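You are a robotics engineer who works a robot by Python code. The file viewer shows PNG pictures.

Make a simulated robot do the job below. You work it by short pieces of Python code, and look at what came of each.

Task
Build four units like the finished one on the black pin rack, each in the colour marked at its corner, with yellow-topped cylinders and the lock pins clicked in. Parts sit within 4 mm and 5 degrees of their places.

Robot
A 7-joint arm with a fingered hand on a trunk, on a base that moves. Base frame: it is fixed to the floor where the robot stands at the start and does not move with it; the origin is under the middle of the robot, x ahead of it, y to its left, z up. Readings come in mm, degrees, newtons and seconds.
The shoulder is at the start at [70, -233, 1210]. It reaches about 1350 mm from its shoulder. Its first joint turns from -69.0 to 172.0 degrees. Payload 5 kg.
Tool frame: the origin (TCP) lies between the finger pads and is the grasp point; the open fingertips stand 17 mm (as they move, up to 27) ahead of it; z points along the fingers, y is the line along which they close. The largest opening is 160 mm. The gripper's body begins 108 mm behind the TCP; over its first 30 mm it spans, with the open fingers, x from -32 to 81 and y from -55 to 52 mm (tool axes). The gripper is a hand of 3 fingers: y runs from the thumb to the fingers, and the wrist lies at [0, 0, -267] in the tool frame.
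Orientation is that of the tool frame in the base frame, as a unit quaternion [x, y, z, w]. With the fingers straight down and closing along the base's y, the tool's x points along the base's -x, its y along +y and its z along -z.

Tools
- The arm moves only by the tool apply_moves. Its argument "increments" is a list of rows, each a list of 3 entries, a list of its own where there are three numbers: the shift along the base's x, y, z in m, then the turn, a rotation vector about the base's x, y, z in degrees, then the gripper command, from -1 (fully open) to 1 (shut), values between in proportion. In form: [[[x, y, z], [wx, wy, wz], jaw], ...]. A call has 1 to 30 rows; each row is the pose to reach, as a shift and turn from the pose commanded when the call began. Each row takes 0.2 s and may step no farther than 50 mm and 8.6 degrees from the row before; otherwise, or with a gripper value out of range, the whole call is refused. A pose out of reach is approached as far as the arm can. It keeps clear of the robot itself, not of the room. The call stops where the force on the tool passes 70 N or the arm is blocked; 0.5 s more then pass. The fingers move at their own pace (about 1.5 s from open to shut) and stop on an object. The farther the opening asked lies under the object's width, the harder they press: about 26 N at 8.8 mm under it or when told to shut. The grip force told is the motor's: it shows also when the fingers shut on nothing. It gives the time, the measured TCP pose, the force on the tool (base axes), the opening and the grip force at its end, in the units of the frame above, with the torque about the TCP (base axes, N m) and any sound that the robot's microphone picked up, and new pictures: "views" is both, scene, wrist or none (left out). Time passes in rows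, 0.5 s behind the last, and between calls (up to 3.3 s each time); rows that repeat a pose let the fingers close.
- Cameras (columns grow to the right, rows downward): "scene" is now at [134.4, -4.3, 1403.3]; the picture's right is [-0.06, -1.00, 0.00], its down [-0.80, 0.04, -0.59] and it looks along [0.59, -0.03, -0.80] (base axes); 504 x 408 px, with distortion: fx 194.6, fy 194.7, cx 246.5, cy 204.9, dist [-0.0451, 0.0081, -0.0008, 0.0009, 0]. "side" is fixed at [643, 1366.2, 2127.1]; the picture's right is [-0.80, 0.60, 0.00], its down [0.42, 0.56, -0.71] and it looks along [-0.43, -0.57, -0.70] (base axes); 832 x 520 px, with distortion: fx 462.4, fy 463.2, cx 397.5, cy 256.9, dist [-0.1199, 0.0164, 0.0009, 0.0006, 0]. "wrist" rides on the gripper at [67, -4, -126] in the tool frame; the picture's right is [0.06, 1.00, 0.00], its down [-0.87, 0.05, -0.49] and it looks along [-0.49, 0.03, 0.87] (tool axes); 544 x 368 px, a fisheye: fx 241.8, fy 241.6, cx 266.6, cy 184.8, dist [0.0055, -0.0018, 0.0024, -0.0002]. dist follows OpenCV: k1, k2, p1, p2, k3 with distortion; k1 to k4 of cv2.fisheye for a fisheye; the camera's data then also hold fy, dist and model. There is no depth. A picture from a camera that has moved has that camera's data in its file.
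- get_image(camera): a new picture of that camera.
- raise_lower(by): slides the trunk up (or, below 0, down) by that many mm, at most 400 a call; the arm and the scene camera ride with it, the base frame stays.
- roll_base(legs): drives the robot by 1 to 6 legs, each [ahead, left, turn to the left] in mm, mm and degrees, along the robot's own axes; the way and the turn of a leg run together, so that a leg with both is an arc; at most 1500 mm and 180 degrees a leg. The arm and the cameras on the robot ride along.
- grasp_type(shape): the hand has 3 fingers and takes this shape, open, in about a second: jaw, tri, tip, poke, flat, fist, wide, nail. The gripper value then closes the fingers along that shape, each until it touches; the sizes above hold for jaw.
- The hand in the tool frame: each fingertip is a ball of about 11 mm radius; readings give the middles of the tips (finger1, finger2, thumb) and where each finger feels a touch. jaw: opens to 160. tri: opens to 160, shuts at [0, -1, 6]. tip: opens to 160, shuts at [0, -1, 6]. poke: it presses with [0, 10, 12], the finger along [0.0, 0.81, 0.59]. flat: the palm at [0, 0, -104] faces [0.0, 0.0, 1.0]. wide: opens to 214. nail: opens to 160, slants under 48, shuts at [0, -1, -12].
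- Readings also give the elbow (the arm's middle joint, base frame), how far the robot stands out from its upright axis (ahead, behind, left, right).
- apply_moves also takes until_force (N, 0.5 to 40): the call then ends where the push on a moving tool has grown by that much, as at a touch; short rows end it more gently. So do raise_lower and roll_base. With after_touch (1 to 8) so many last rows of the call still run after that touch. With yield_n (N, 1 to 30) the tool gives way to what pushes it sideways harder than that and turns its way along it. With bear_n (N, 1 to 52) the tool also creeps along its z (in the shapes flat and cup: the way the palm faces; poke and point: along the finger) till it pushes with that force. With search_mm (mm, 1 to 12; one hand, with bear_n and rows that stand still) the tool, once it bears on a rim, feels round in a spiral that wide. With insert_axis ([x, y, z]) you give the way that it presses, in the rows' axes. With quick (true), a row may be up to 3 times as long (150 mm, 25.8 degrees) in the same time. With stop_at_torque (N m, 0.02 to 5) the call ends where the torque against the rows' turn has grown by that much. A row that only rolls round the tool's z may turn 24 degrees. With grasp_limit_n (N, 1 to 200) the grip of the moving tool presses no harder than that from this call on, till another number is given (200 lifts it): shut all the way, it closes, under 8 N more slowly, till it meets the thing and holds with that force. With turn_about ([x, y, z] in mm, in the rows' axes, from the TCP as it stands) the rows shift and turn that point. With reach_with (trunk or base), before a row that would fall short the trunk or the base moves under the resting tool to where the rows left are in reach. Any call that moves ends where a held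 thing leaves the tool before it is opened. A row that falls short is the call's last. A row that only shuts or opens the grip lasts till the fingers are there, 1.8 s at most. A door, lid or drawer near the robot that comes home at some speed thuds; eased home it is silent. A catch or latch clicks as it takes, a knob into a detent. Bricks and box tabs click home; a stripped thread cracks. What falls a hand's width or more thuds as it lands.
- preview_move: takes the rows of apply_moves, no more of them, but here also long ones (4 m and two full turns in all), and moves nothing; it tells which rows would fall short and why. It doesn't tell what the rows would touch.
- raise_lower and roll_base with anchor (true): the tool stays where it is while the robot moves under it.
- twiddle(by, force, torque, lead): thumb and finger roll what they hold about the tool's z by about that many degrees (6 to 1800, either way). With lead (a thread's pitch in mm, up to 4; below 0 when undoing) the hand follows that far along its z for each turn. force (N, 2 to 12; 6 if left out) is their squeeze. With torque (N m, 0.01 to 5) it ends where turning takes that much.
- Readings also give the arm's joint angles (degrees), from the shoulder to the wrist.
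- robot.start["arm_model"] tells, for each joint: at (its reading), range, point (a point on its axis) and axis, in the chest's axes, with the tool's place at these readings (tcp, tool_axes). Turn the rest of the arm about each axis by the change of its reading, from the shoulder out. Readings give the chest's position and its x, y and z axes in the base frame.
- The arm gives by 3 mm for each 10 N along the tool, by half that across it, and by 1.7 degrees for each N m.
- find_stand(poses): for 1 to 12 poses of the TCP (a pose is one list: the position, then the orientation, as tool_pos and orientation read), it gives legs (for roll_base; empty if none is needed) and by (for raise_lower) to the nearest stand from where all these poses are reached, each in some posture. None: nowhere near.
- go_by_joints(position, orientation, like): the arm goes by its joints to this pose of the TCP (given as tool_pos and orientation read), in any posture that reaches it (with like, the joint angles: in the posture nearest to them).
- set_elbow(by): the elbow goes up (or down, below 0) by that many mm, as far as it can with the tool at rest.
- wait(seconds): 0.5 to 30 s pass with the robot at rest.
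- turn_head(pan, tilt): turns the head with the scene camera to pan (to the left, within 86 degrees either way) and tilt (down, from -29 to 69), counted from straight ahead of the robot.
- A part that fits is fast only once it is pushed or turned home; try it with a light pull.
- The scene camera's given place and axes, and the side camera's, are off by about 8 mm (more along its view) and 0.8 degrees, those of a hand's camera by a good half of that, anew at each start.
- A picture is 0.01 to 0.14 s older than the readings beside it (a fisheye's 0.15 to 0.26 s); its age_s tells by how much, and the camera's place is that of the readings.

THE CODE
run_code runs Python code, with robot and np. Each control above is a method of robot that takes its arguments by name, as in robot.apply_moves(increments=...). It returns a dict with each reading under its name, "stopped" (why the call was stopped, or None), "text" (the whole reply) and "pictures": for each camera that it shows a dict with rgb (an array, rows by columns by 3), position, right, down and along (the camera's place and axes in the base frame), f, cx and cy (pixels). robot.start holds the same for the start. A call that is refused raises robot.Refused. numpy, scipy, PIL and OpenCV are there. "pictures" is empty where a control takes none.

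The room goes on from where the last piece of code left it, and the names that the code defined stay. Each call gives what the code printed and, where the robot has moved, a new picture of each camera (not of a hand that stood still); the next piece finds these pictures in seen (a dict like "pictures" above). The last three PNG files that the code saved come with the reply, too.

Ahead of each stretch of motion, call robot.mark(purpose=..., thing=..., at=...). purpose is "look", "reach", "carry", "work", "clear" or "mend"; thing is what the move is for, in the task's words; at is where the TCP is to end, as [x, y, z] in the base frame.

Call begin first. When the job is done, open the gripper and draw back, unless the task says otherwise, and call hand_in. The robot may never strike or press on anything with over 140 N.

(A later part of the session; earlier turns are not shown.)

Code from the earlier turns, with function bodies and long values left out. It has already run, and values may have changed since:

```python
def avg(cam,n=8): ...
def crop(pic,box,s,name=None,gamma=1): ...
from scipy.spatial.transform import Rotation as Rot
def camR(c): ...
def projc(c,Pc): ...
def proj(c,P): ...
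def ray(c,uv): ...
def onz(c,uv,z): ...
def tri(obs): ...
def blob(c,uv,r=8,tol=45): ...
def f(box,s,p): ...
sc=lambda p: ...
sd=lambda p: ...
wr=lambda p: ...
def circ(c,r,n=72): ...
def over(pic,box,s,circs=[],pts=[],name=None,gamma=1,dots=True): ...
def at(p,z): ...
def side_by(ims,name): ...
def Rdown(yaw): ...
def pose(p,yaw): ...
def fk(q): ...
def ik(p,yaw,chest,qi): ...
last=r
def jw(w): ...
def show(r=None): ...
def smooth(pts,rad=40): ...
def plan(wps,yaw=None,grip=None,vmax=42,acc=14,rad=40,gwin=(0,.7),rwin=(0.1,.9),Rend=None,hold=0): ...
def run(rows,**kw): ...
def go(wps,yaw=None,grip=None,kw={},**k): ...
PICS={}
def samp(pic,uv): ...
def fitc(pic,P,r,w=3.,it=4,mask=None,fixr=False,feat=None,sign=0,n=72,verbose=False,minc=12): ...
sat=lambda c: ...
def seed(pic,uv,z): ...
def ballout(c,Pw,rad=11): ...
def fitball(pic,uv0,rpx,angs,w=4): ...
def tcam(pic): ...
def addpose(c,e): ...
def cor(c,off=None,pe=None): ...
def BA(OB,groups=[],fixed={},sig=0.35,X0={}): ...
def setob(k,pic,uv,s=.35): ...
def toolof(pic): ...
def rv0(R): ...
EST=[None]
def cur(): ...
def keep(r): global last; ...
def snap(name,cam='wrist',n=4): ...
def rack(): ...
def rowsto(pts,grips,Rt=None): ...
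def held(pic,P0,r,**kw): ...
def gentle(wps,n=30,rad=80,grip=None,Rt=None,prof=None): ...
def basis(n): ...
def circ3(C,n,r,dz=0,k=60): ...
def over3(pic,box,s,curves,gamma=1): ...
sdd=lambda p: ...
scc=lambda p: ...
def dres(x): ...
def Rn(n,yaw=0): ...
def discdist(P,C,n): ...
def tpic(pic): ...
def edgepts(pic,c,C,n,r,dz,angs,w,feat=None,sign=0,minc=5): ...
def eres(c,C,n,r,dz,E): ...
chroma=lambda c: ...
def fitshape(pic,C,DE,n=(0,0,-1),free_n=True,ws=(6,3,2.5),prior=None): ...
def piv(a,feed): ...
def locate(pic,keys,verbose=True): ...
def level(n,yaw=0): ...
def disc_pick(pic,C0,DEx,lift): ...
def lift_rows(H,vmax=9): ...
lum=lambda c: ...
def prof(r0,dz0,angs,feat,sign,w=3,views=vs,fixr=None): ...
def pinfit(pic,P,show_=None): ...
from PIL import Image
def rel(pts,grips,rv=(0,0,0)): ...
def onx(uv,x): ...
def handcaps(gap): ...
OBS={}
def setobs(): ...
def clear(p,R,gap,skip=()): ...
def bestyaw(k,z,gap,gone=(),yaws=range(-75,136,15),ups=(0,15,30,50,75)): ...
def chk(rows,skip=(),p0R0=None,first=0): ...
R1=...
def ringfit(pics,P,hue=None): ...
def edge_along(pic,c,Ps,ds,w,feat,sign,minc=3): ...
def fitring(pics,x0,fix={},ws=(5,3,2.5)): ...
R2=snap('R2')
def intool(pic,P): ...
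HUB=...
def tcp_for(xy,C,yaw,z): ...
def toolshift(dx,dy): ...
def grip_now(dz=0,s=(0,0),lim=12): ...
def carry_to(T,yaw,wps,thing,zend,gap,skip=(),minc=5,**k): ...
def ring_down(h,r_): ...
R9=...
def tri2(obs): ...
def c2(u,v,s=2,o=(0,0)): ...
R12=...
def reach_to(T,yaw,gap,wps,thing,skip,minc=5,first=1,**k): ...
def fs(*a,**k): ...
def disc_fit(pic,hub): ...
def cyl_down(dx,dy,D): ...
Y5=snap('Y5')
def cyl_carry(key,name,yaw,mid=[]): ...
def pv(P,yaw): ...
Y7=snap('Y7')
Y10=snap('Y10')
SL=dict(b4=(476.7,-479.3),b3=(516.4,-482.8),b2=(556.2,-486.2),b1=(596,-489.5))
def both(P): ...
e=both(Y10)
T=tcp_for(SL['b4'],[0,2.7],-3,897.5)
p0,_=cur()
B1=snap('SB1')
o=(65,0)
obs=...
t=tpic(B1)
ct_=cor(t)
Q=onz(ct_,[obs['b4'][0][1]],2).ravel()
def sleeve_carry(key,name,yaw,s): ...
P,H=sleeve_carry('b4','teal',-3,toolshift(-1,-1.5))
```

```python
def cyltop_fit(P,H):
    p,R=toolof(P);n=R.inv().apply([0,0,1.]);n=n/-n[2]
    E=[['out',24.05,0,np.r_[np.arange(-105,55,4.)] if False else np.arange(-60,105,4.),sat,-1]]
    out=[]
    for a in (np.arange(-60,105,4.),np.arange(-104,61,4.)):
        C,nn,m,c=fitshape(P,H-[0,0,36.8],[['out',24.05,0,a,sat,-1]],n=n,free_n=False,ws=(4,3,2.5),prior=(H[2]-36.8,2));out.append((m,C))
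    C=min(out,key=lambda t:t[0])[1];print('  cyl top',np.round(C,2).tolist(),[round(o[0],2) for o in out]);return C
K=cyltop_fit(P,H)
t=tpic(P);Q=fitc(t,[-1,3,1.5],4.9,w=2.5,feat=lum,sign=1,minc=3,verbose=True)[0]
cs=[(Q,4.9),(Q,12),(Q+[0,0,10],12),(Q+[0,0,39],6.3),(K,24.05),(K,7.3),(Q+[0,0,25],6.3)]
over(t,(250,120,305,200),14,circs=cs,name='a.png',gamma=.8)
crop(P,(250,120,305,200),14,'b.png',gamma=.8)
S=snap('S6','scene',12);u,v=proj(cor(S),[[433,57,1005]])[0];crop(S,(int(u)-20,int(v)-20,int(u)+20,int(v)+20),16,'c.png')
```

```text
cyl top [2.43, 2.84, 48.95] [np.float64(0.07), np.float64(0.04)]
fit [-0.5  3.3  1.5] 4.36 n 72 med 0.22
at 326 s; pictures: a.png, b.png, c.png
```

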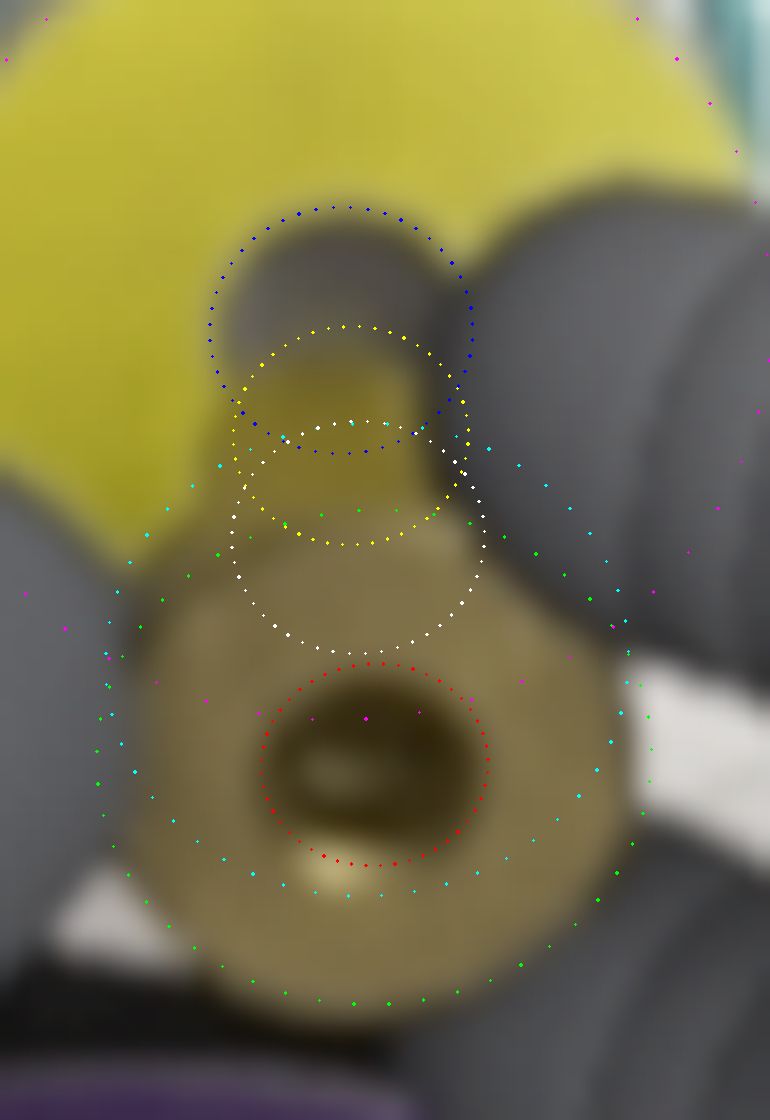

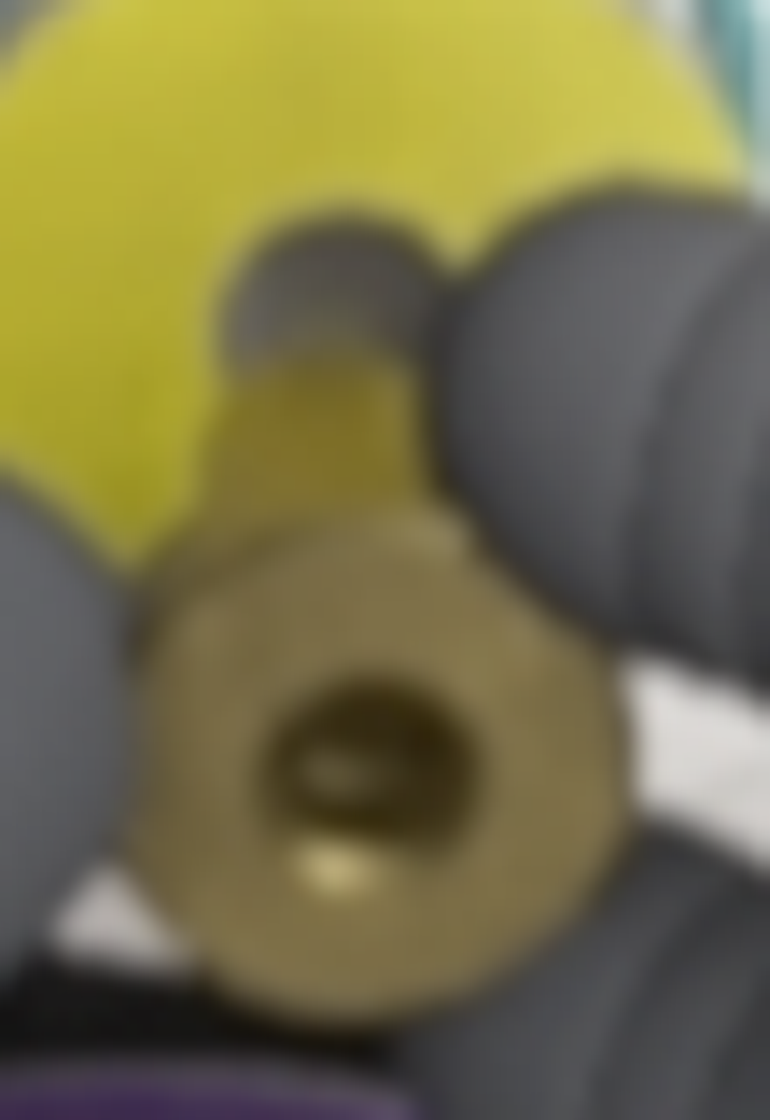

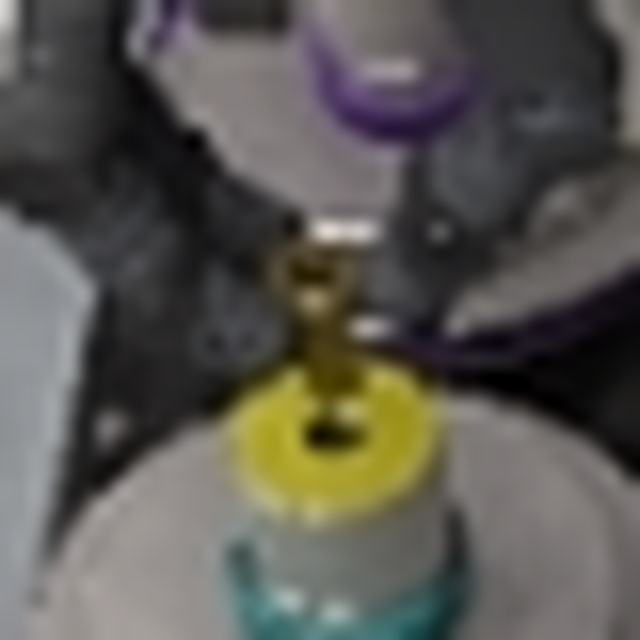

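```python
def sleeve_down(dx,dy,zK):
    s=toolshift(dx,dy);g=zK-40;D=zK-19
    zs=[-.5,-g*.4,-g+2,-g,-g-2,-g-5]+list(np.linspace(-g-9,-D,4))
    return run(rel([s+[0,0,z] for z in zs],1),until_force=3.5)
sleeve_down(3.6,.6,48.95)
P=snap('S_teal2');crop(P,(220,100,330,220),8,'a.png',gamma=.8)
H=disc_fit(P,HUB['teal']);K=cyltop_fit(P,H)
```

```text
stop: stopped in row 8: the force on the tool changed by as much as was asked; the commanded pose now lies on the row's line, as far along as the tool got | pos [430.4, 54.9, 1007.5] rot [0.0, -0.11, -2.86] F [0.0, -0.3, -0.5] T [0.0, 0.02, 0.0] gap 12.5 gf 11.8 
   tips [[15.1, 14.9, 6.1], [-14.1, 16.1, 5.5], [-0.1, -16.4, 3.5]] q [113.2, 15.2, -111.3, 113.5, -67.7, 14.3, 100.2]
   > touch: [[9.1, 10.3, 5.7], [-10.0, 10.4, 5.6], [1.7, -8.0, 4.8]]
   > joints allow a turn about the tool's z of: [70.0, -280.0]
   > stops so far: 1, the hardest at 74 N
   > stopped in row 8: the force on the tool changed by as much as was asked; the commanded pose now lies on the row's line, as far along as the tool got
S_teal2 tool by camera [ 430.7   54.8 1008.9] [0.1, -0.2, -2.97]
  hub in tool [-1.35, 2.9, 71.51] expected [-1.46, 3.01, 73.65] med 0.07 [89]
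  cyl top [-1.3, 1.82, 34.71] [np.float64(0.1), np.float64(0.04)]
at 328 s; pictures: scene, wrist, side, a.png
```

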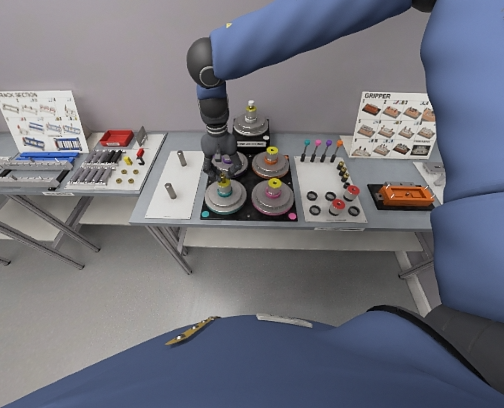

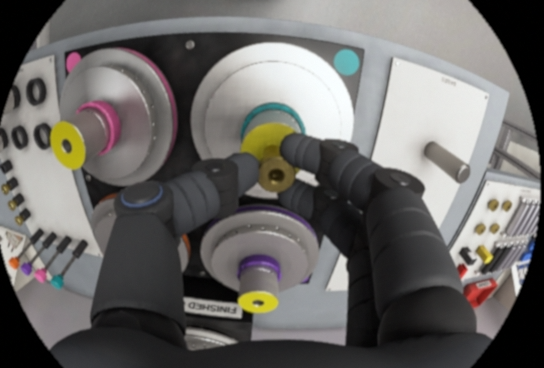

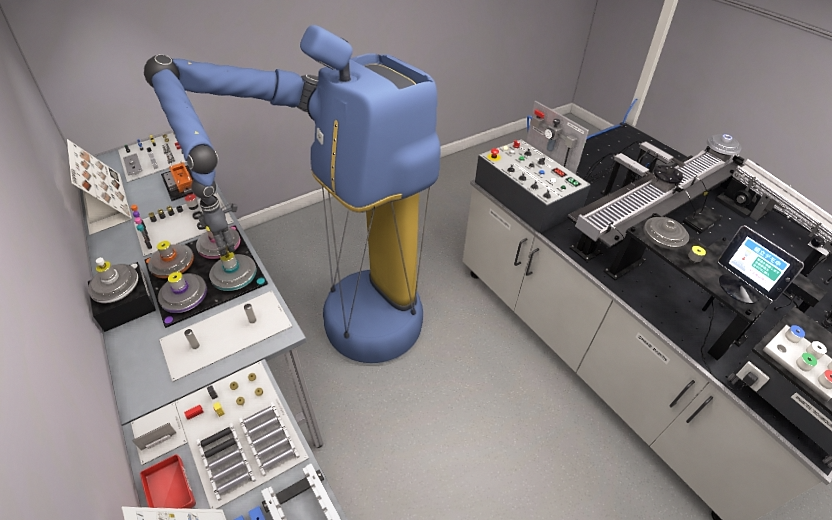

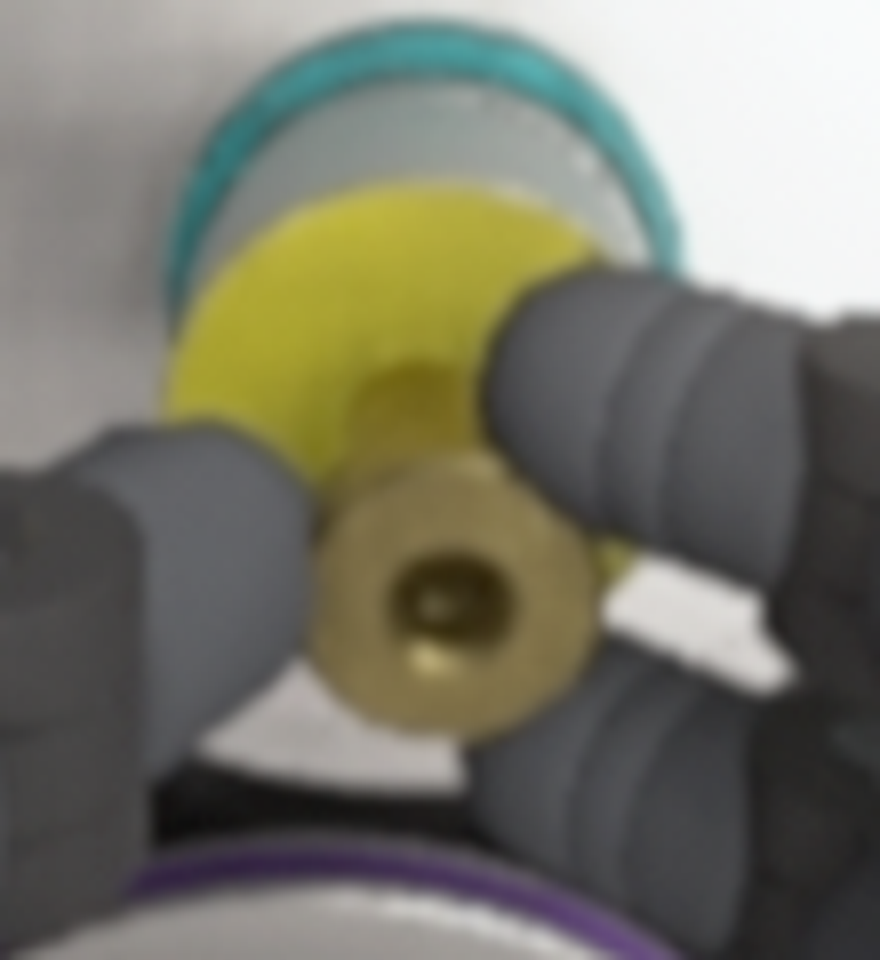

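```python
def sleeve_top(P,C0=(-1,3,1.5),z=None):
    E=[['far',11.9,0,np.r_[np.arange(100,175,4.),-np.arange(100,181,4.)],sat,-1],['hole',4.4,0,np.r_[np.arange(-110,111,8.)],lum,1]]
    C,nn,m,c=fitshape(P,C0,E,free_n=False,ws=(2.5,2,2),prior=(C0[2] if z is None else z,3));print('  sleeve top',np.round(C,2).tolist(),round(m,2),c);return C
for nm in ['SB1','S_teal','S_teal2']: Q=sleeve_top(PICS[nm])
t=tpic(P)
over(t,(250,130,305,200),14,circs=[(Q,4.4),(Q,11.9),(Q+[0,0,10],11.9),(K,7.3),(K,24.05)],name='a.png',gamma=.8)
```

```text
sleeve top [-0.58, 1.04, 1.52] 0.22 [40, 28]
  sleeve top [-0.67, 3.11, 1.5] 0.33 [40, 28]
  sleeve top [-0.85, 3.07, 1.52] 0.23 [40, 28]
at 328 s; pictures: a.png
```

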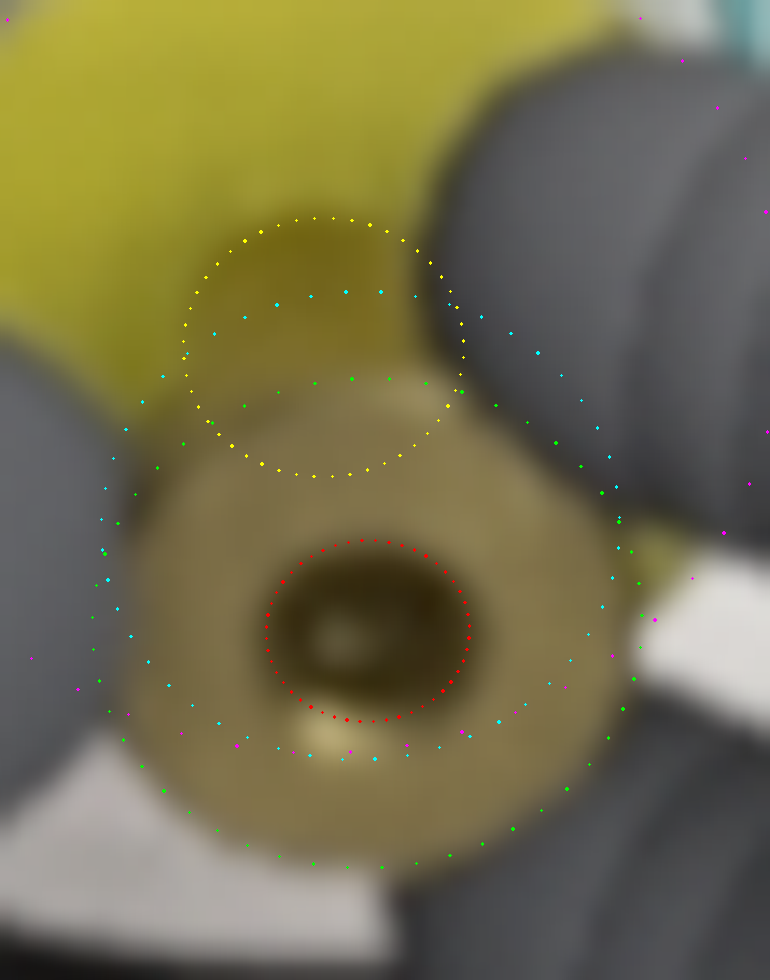

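```python
s=toolshift(-.2,-1.2)
run(rel([s+[0,0,z] for z in [0,-2,-5,-9,-12.5,-15.7]],1),until_force=6)
P=snap('S_teal3');crop(P,(220,100,330,220),8,'a.png',gamma=.8)
H=disc_fit(P,HUB['teal']);K=cyltop_fit(P,H);Q=sleeve_top(P)
```

```text
stop: stopped in row 4: the force on the tool changed by as much as was asked; the commanded pose now lies on the row's line, as far along as the tool got | pos [429.9, 54.3, 1006.5] rot [0.0, -0.11, -2.86] F [-0.7, -0.2, 1.3] T [0.01, -0.01, 0.02] gap 11.9 gf 12.3 
   tips [[15.6, 14.8, 6.2], [-14.6, 14.4, 5.8], [0.3, -17.4, 5.3]] q [113.0, 15.3, -111.2, 113.6, -67.8, 14.1, 100.2]
   > touch: [[8.5, 9.4, 5.5], [-10.8, 8.3, 5.2], [1.0, -8.7, 5.6]]
   > joints allow a turn about the tool's z of: [70.0, -280.0]
   > stops so far: 1, the hardest at 74 N
   > stopped in row 4: the force on the tool changed by as much as was asked; the commanded pose now lies on the row's line, as far along as the tool got
S_teal3 tool by camera [ 430.    54.1 1007.1] [0.09, -0.21, -2.93]
  hub in tool [-1.59, 4.0, 69.99] expected [-2.19, 3.84, 71.77] med 0.07 [89]
  cyl top [-1.34, 2.99, 33.18] [np.float64(0.08), np.float64(0.07)]
  sleeve top [-1.86, 2.77, 2.27] 0.14 [40, 28]
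at 329 s; pictures: scene, wrist, side, a.png
```

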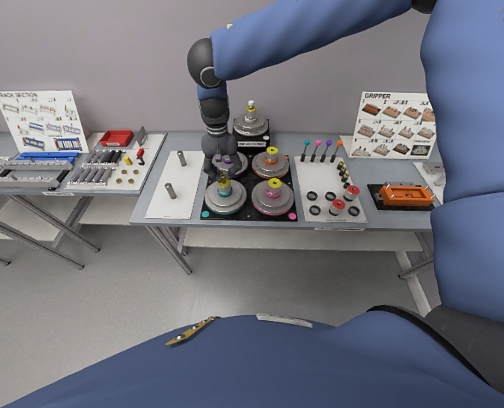

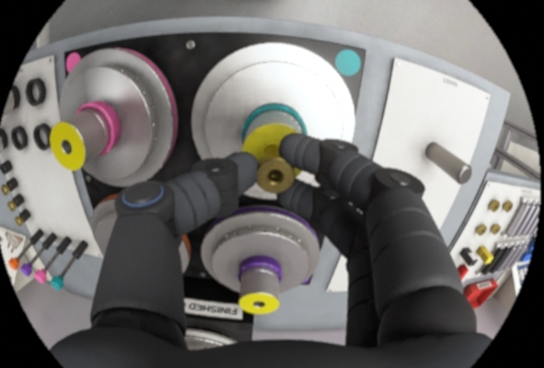

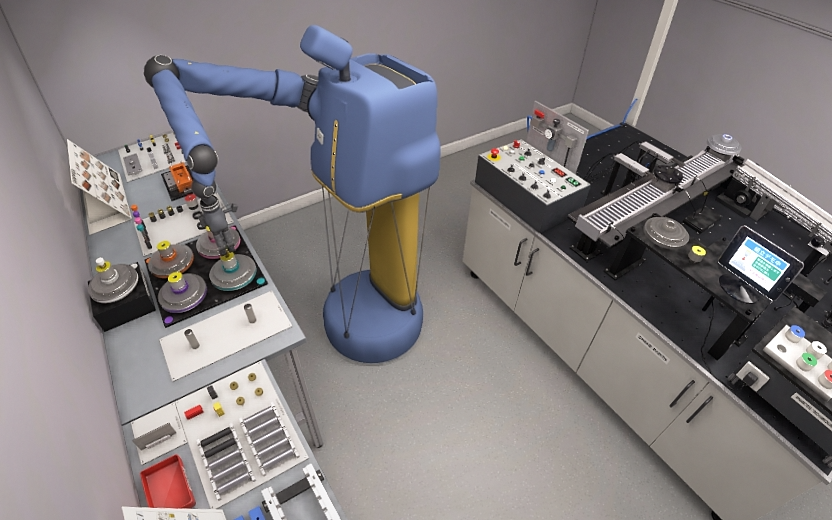

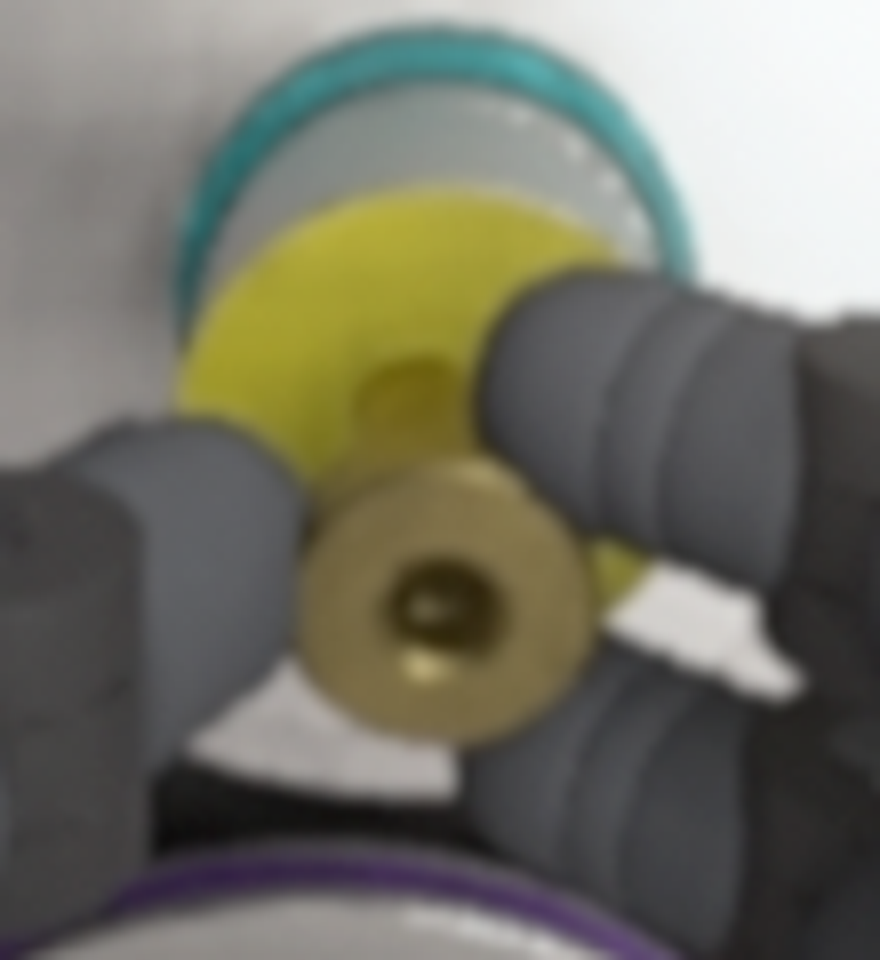

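```python
P=snap('S_teal3',n=16)
t=tpic(P)
a=over(t,(255,135,295,165),20,circs=[(K,7.3),(K,6.7)],gamma=.9)
b=crop(P,(255,135,295,165),20,gamma=.9)
im=Image.new('RGB',(1600,600));im.paste(a,(0,0));im.paste(b,(800,0));im.save('a.png')
S=snap('S7','scene',16);u,v=proj(cor(S),[[433,57,995]])[0];a=crop(S,(int(u)-14,int(v)-16,int(u)+14,int(v)+14),24,gamma=.7)
D=snap('D7','side',16);u,v=proj(cor(D),[[433,57,995]])[0];b=crop(D,(int(u)-14,int(v)-16,int(u)+14,int(v)+14),24,gamma=.7)
im=Image.new('RGB',(a.width*2,a.height));im.paste(a,(0,0));im.paste(b,(a.width,0));im.save('b.png')
crop(PICS['SB1'],(270,55,325,100),14,'c.png')
```

```text
S_teal3 tool by camera [ 430.    54.1 1007.1] [0.09, -0.21, -2.93]
at 329 s; pictures: a.png, b.png, c.png
```

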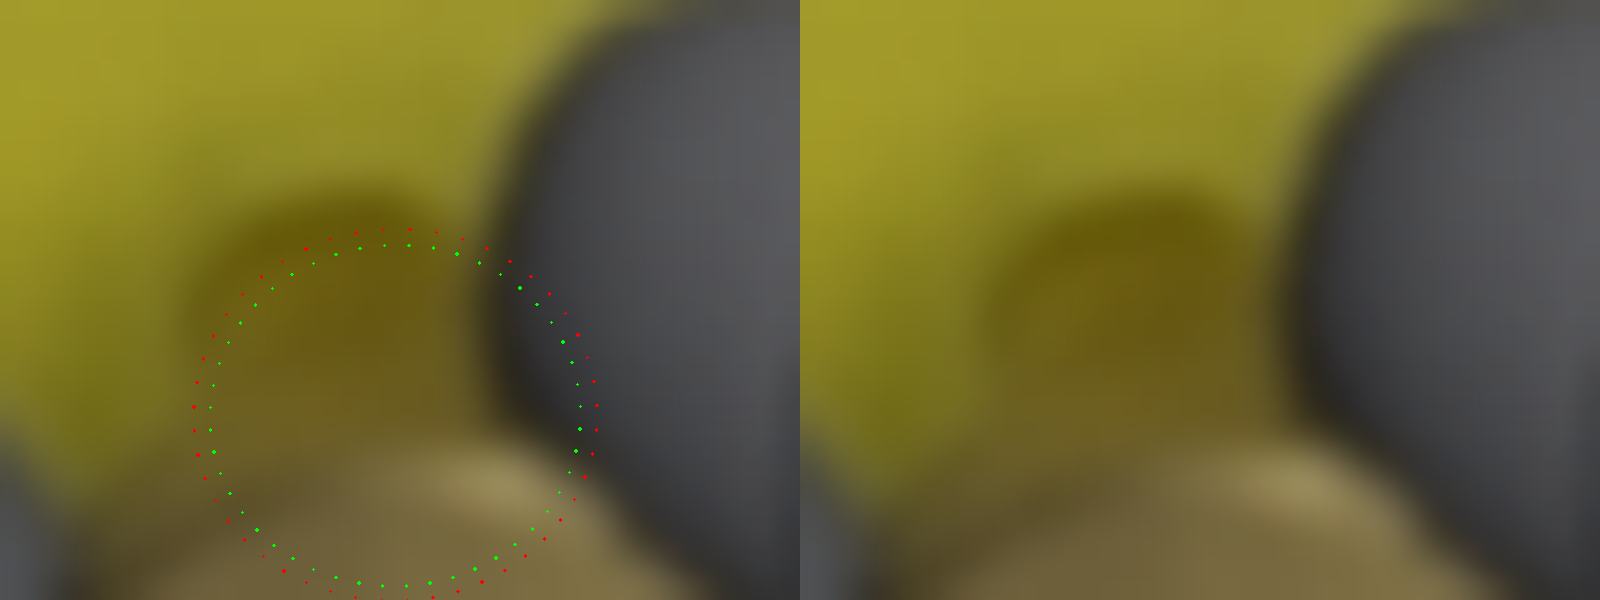

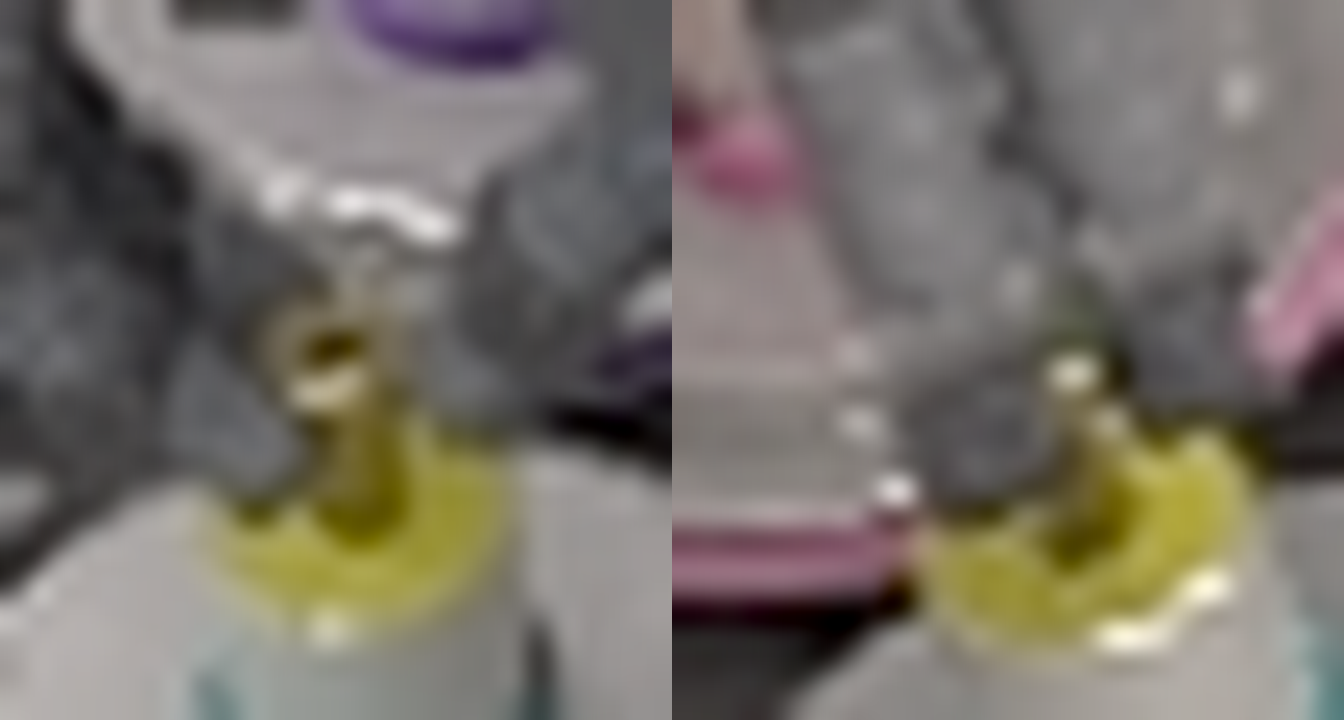

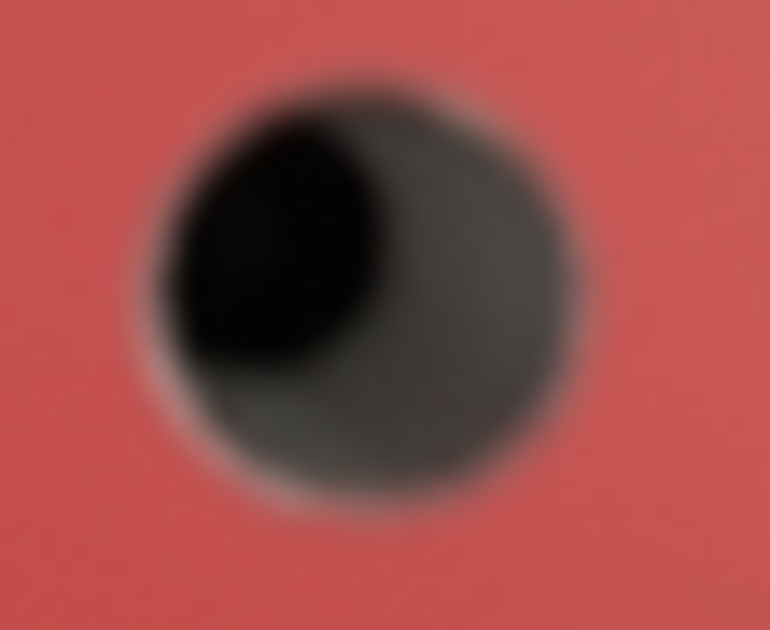

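```python
def align_rows(tip,axis,hole,hs,frac=1.0,pre=None):
    """rows that put the held part's tip hs mm over the hole (both in the tool frame now) with its axis plumb"""
    _,R=cur();a=R.apply(axis);a/=np.linalg.norm(a);dn=np.array([0,0,-1.]);w=np.cross(a,dn);ang=np.arcsin(np.linalg.norm(w))*frac
    rv=w/max(np.linalg.norm(w),1e-9)*ang;Rr=Rot.from_rotvec(rv);s=R.apply(hole)-Rr.apply(R.apply(tip))
    print('  turn',np.round(np.degrees(rv),1),'shift',np.round(s,1))
    return [[((s+[0,0,h])/1000).tolist(),np.degrees(rv).tolist(),1.] for h in hs]
robot.mark(purpose='mend',thing='brass sleeve',at=[431,55,992])
rows=rel([[0,0,3]],1)+align_rows([1.4,1.8,33.2],[2.6,-.9,32],K,[3,3,1,-1,-3,-6,-10,-13])
run(rows,until_force=4)
P=snap('S_teal4',n=8);crop(P,(220,100,330,220),8,'a.png',gamma=.8)
H=disc_fit(P,HUB['teal']);Q=sleeve_top(P)
```

```text
turn [ 1.3 -4.5  0. ] shift [ 0.2  0.3 -0. ]
stop: None | pos [429.9, 53.7, 997.1] rot [1.49, -4.58, -2.98] F [1.0, 1.3, 1.3] T [0.02, -0.07, -0.04] gap 13.4 gf 11.2 
   tips [[15.1, 15.0, 5.8], [-14.8, 15.8, 6.3], [0.0, -16.5, 4.7]] q [112.4, 15.9, -111.3, 116.6, -66.9, 7.7, 102.6]
   > touch: [[9.6, 10.0, 4.9], [-9.4, 10.9, 5.6], [0.8, -8.0, 4.5]]
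   > joints allow a turn about the tool's z of: [70.0, -280.0]
   > stops so far: 1, the hardest at 74 N
S_teal4 tool by camera [429.8  54.1 996. ] [1.35, -4.63, -3.13]
  hub in tool [3.04, 2.0, 60.13] expected [2.26, 2.34, 60.79] med 0.06 [89]
  sleeve top [-1.65, 3.11, 1.5] 0.11 [40, 28]
at 331 s; pictures: scene, wrist, side, a.png
```

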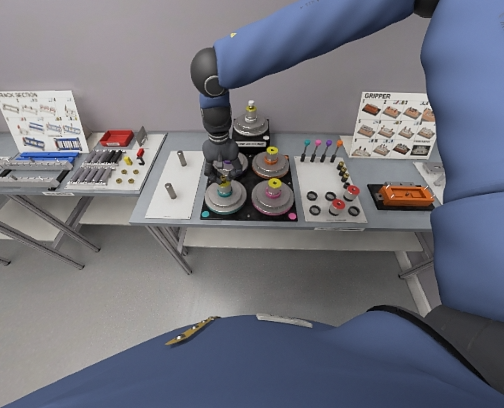

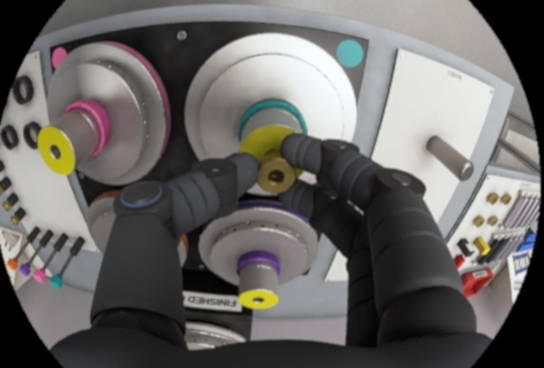

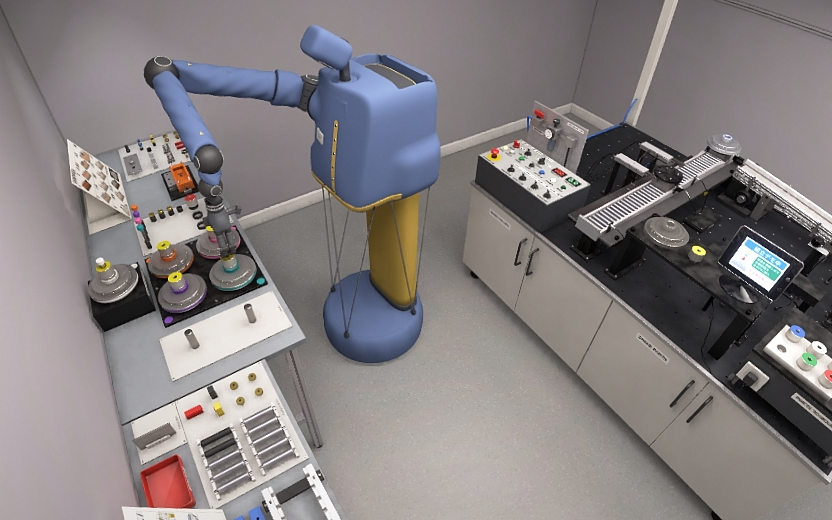

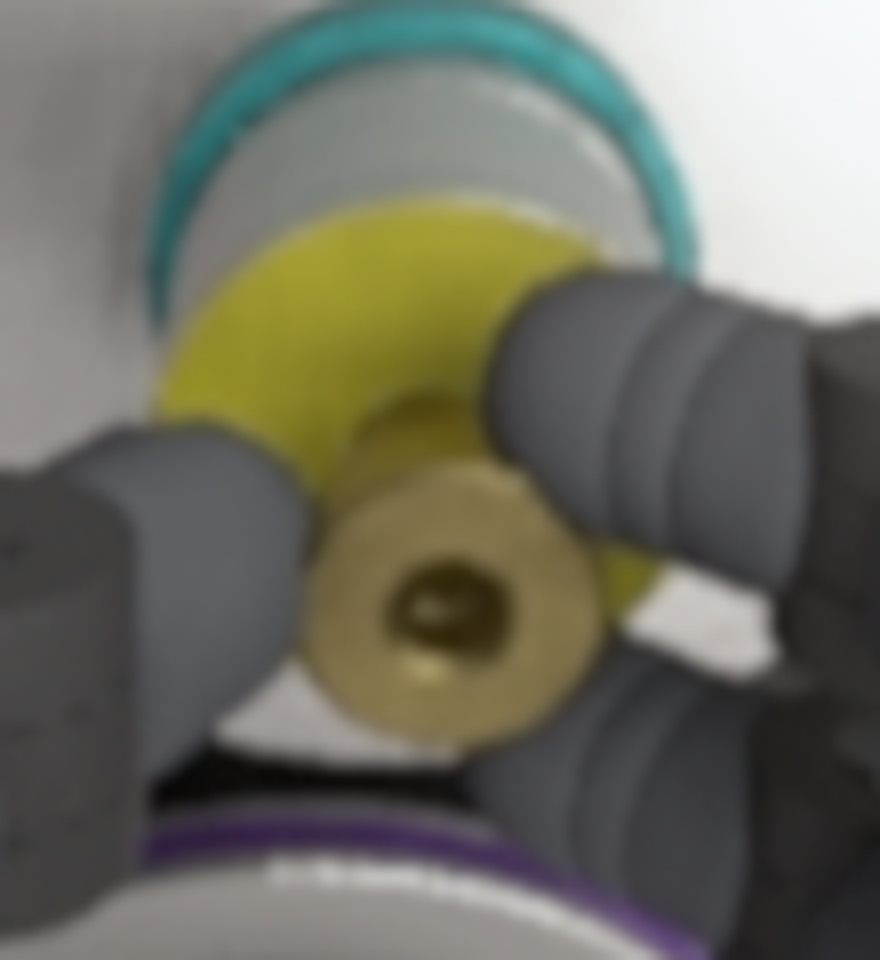

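```python
run(rel([[.2,.2,-2],[.2,.2,-4]],1),until_force=4)
robot.mark(purpose='clear',thing='brass sleeve',at=[430,54,1020])
run(rel([[0,0,0]],[jw(38)]))
P=snap('S_teal5',n=8);crop(P,(220,100,330,220),8,'a.png',gamma=.8)
H=disc_fit(P,HUB['teal'])
p,R=toolof(P);n=R.inv().apply([0,0,1.]);n=n/-n[2]
K,_=fs(P,H+n*36.8,[['out',24.05,0,np.arange(0,360,5.),sat,-1]],n=n,free_n=False,ws=(4,3,2.5))
t=tpic(P)
Q=K+n*9.5
over(t,(240,120,310,200),12,circs=[(Q,11.9),(Q,4.4),(K,11.9),(K,24.05)],name='b.png',gamma=.8)
```

```text
stop: None | pos [429.3, 55.2, 992.6] rot [1.49, -4.58, -2.98] F [0.9, 0.8, 0.9] T [0.06, 0.06, -0.01] gap 11.9 gf 11.7 
   tips [[15.1, 15.0, 5.8], [-14.8, 15.8, 6.3], [0.0, -16.5, 4.7]] q [112.0, 15.7, -111.5, 116.4, -66.9, 7.4, 102.5]
   > touch: [[9.3, 9.4, 6.8], [-9.5, 10.3, 6.0], [1.1, -7.7, 5.2]]
   > joints allow a turn about the tool's z of: [70.0, -280.0]
   > stops so far: 1, the hardest at 74 N
stop: None | pos [429.3, 54.5, 990.4] rot [1.26, -4.7, -3.09] F [-0.2, 0.2, -0.3] T [-0.01, 0.01, -0.01] gap 37.7 gf 0.0 
   tips [[14.8, 29.1, 5.6], [-15.0, 29.3, 7.6], [0.2, -30.4, 4.6]] q [111.9, 15.7, -111.5, 116.5, -66.9, 7.2, 102.6]
   > mean force: [0.44, 0.2, 0.37]
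   > joints allow a turn about the tool's z of: [70.0, -280.0]
   > stops so far: 1, the hardest at 74 N
S_teal5 tool by camera [428.2  55.5 990.8] [1.3, -4.57, -3.06]
  hub in tool [2.57, 1.65, 55.1] expected [0.09, 1.21, 55.73] med 0.08 [89]
  C [0.36, 1.7, 20.31] tilt [-4.54, 1.43] med 0.14 [69]
at 334 s; pictures: scene, wrist, side, a.png, b.png
```

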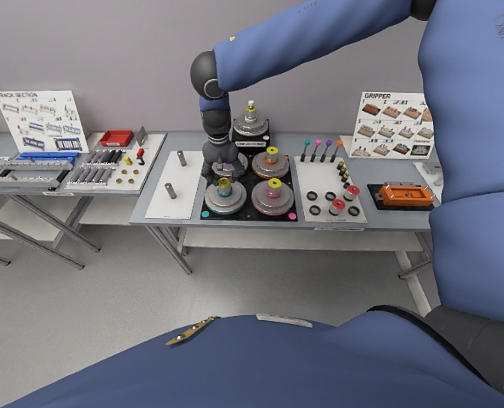

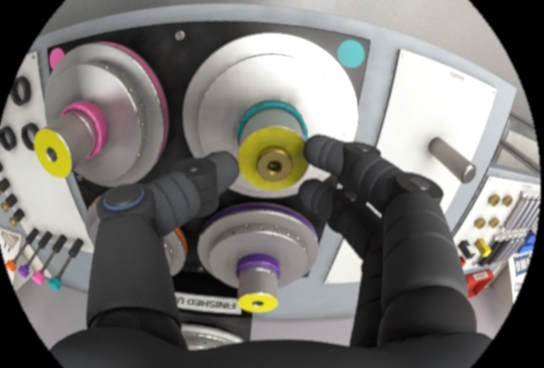

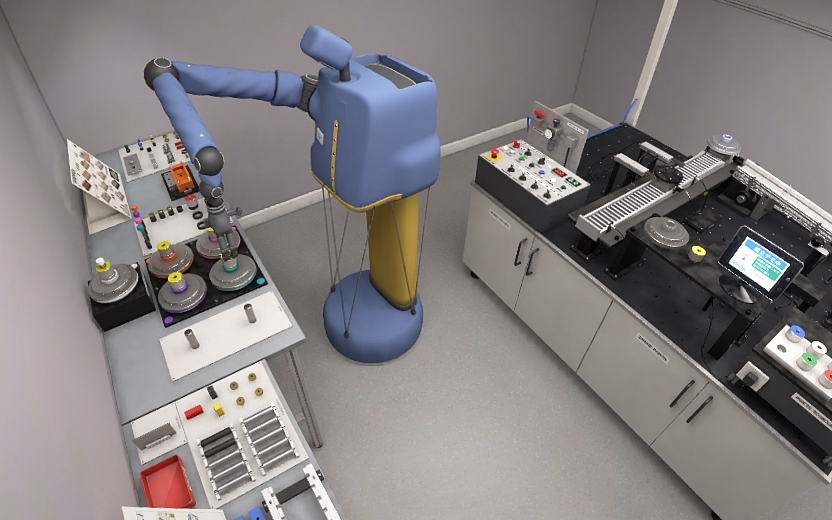

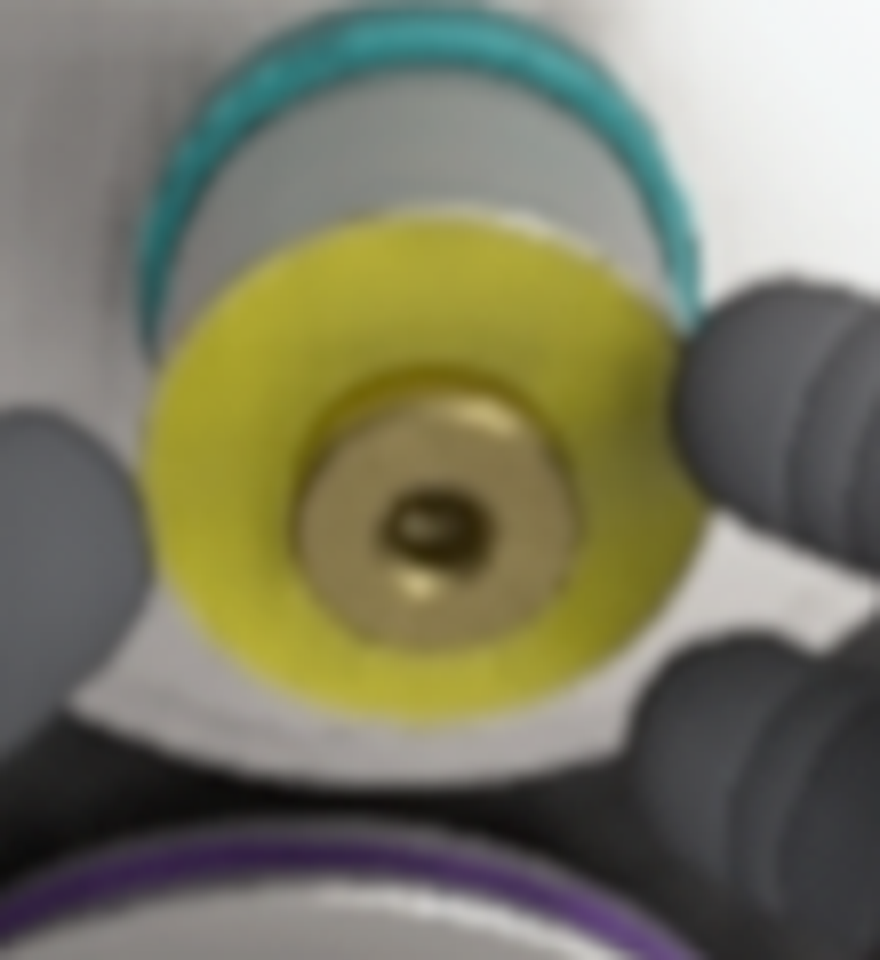

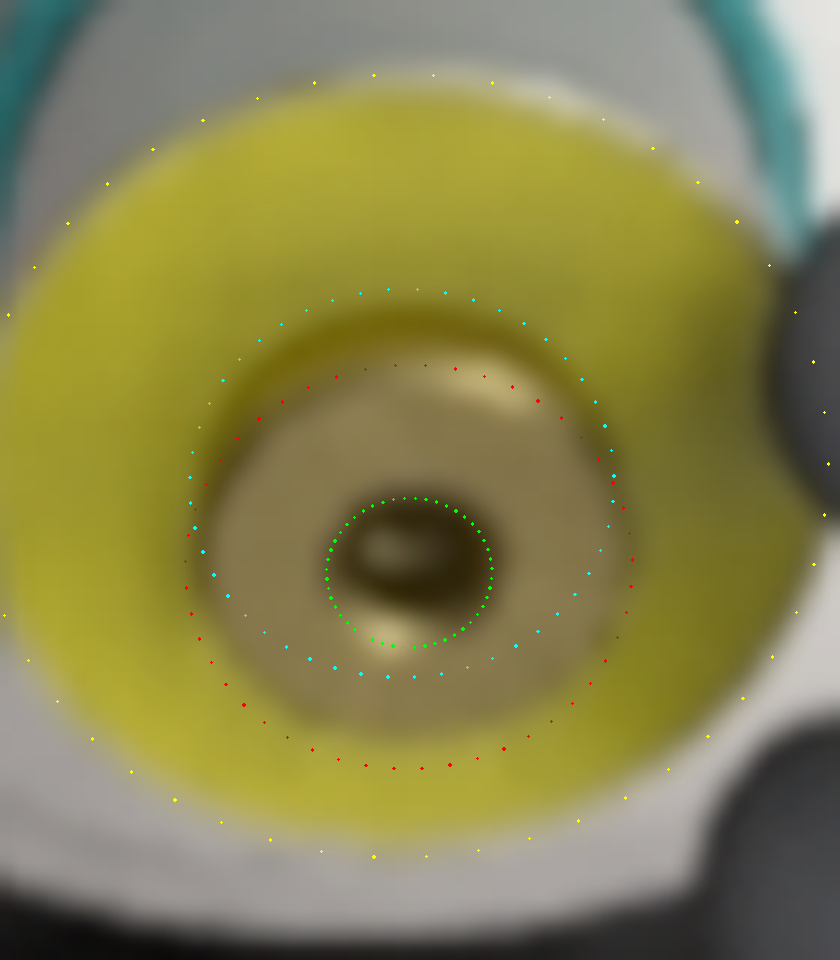

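```python
OBS['hT'].append((*HUB['teal'],12,970,982))
SL.update(b3=(516.6,-483.2),b2=(556.4,-486.6),b1=(596.3,-489.8))
EST[0]=both(P)
T=tcp_for(SL['b3'],[0,2.8],-3,897.3)
p0,_=cur()
reach_to(T,-3,36,[[p0[0],p0[1],1030],[T[0]-8,T[1]+90,1015],[T[0],T[1],950]],'brass sleeve',['b3'],rwin=(.1,.8),gwin=(.2,.7),rad=25,acc=9,hold=2,minc=1.5,first=1)
P=snap('SB2');crop(P,(220,110,330,220),8,'a.png')
Q=sleeve_top(P,(-.5,2.8,1.5));t=tpic(P);print(onz(cor(t),[proj(cor(t),[Q])[0]],1.5))
```

```text
22 (12.9, 'hT', 1)
stop: None | pos [517.3, -487.1, 895.3] rot [0.0, -0.23, -2.86] F [-0.6, -0.3, 0.8] T [0.0, -0.01, -0.06] gap 36.3 gf 0.0 
   tips [[14.9, 28.2, 5.6], [-15.0, 29.3, 7.6], [0.5, -29.7, 5.0]] q [111.6, 57.9, -128.2, 101.9, -68.5, 6.6, 44.7]
   > mean force: [-0.09, -0.2, 0.11]
   > joints allow a turn about the tool's z of: [130.0, -220.0]
   > stops so far: 1, the hardest at 74 N
SB2 tool by camera [ 519.2 -484.5  894.8] [-0.12, -0.18, -2.93]
  sleeve top [-0.18, 2.11, 1.5] 0.23 [40, 28]
[-0.2  2.1  1.5]
at 338 s; pictures: scene, wrist, side, a.png
```

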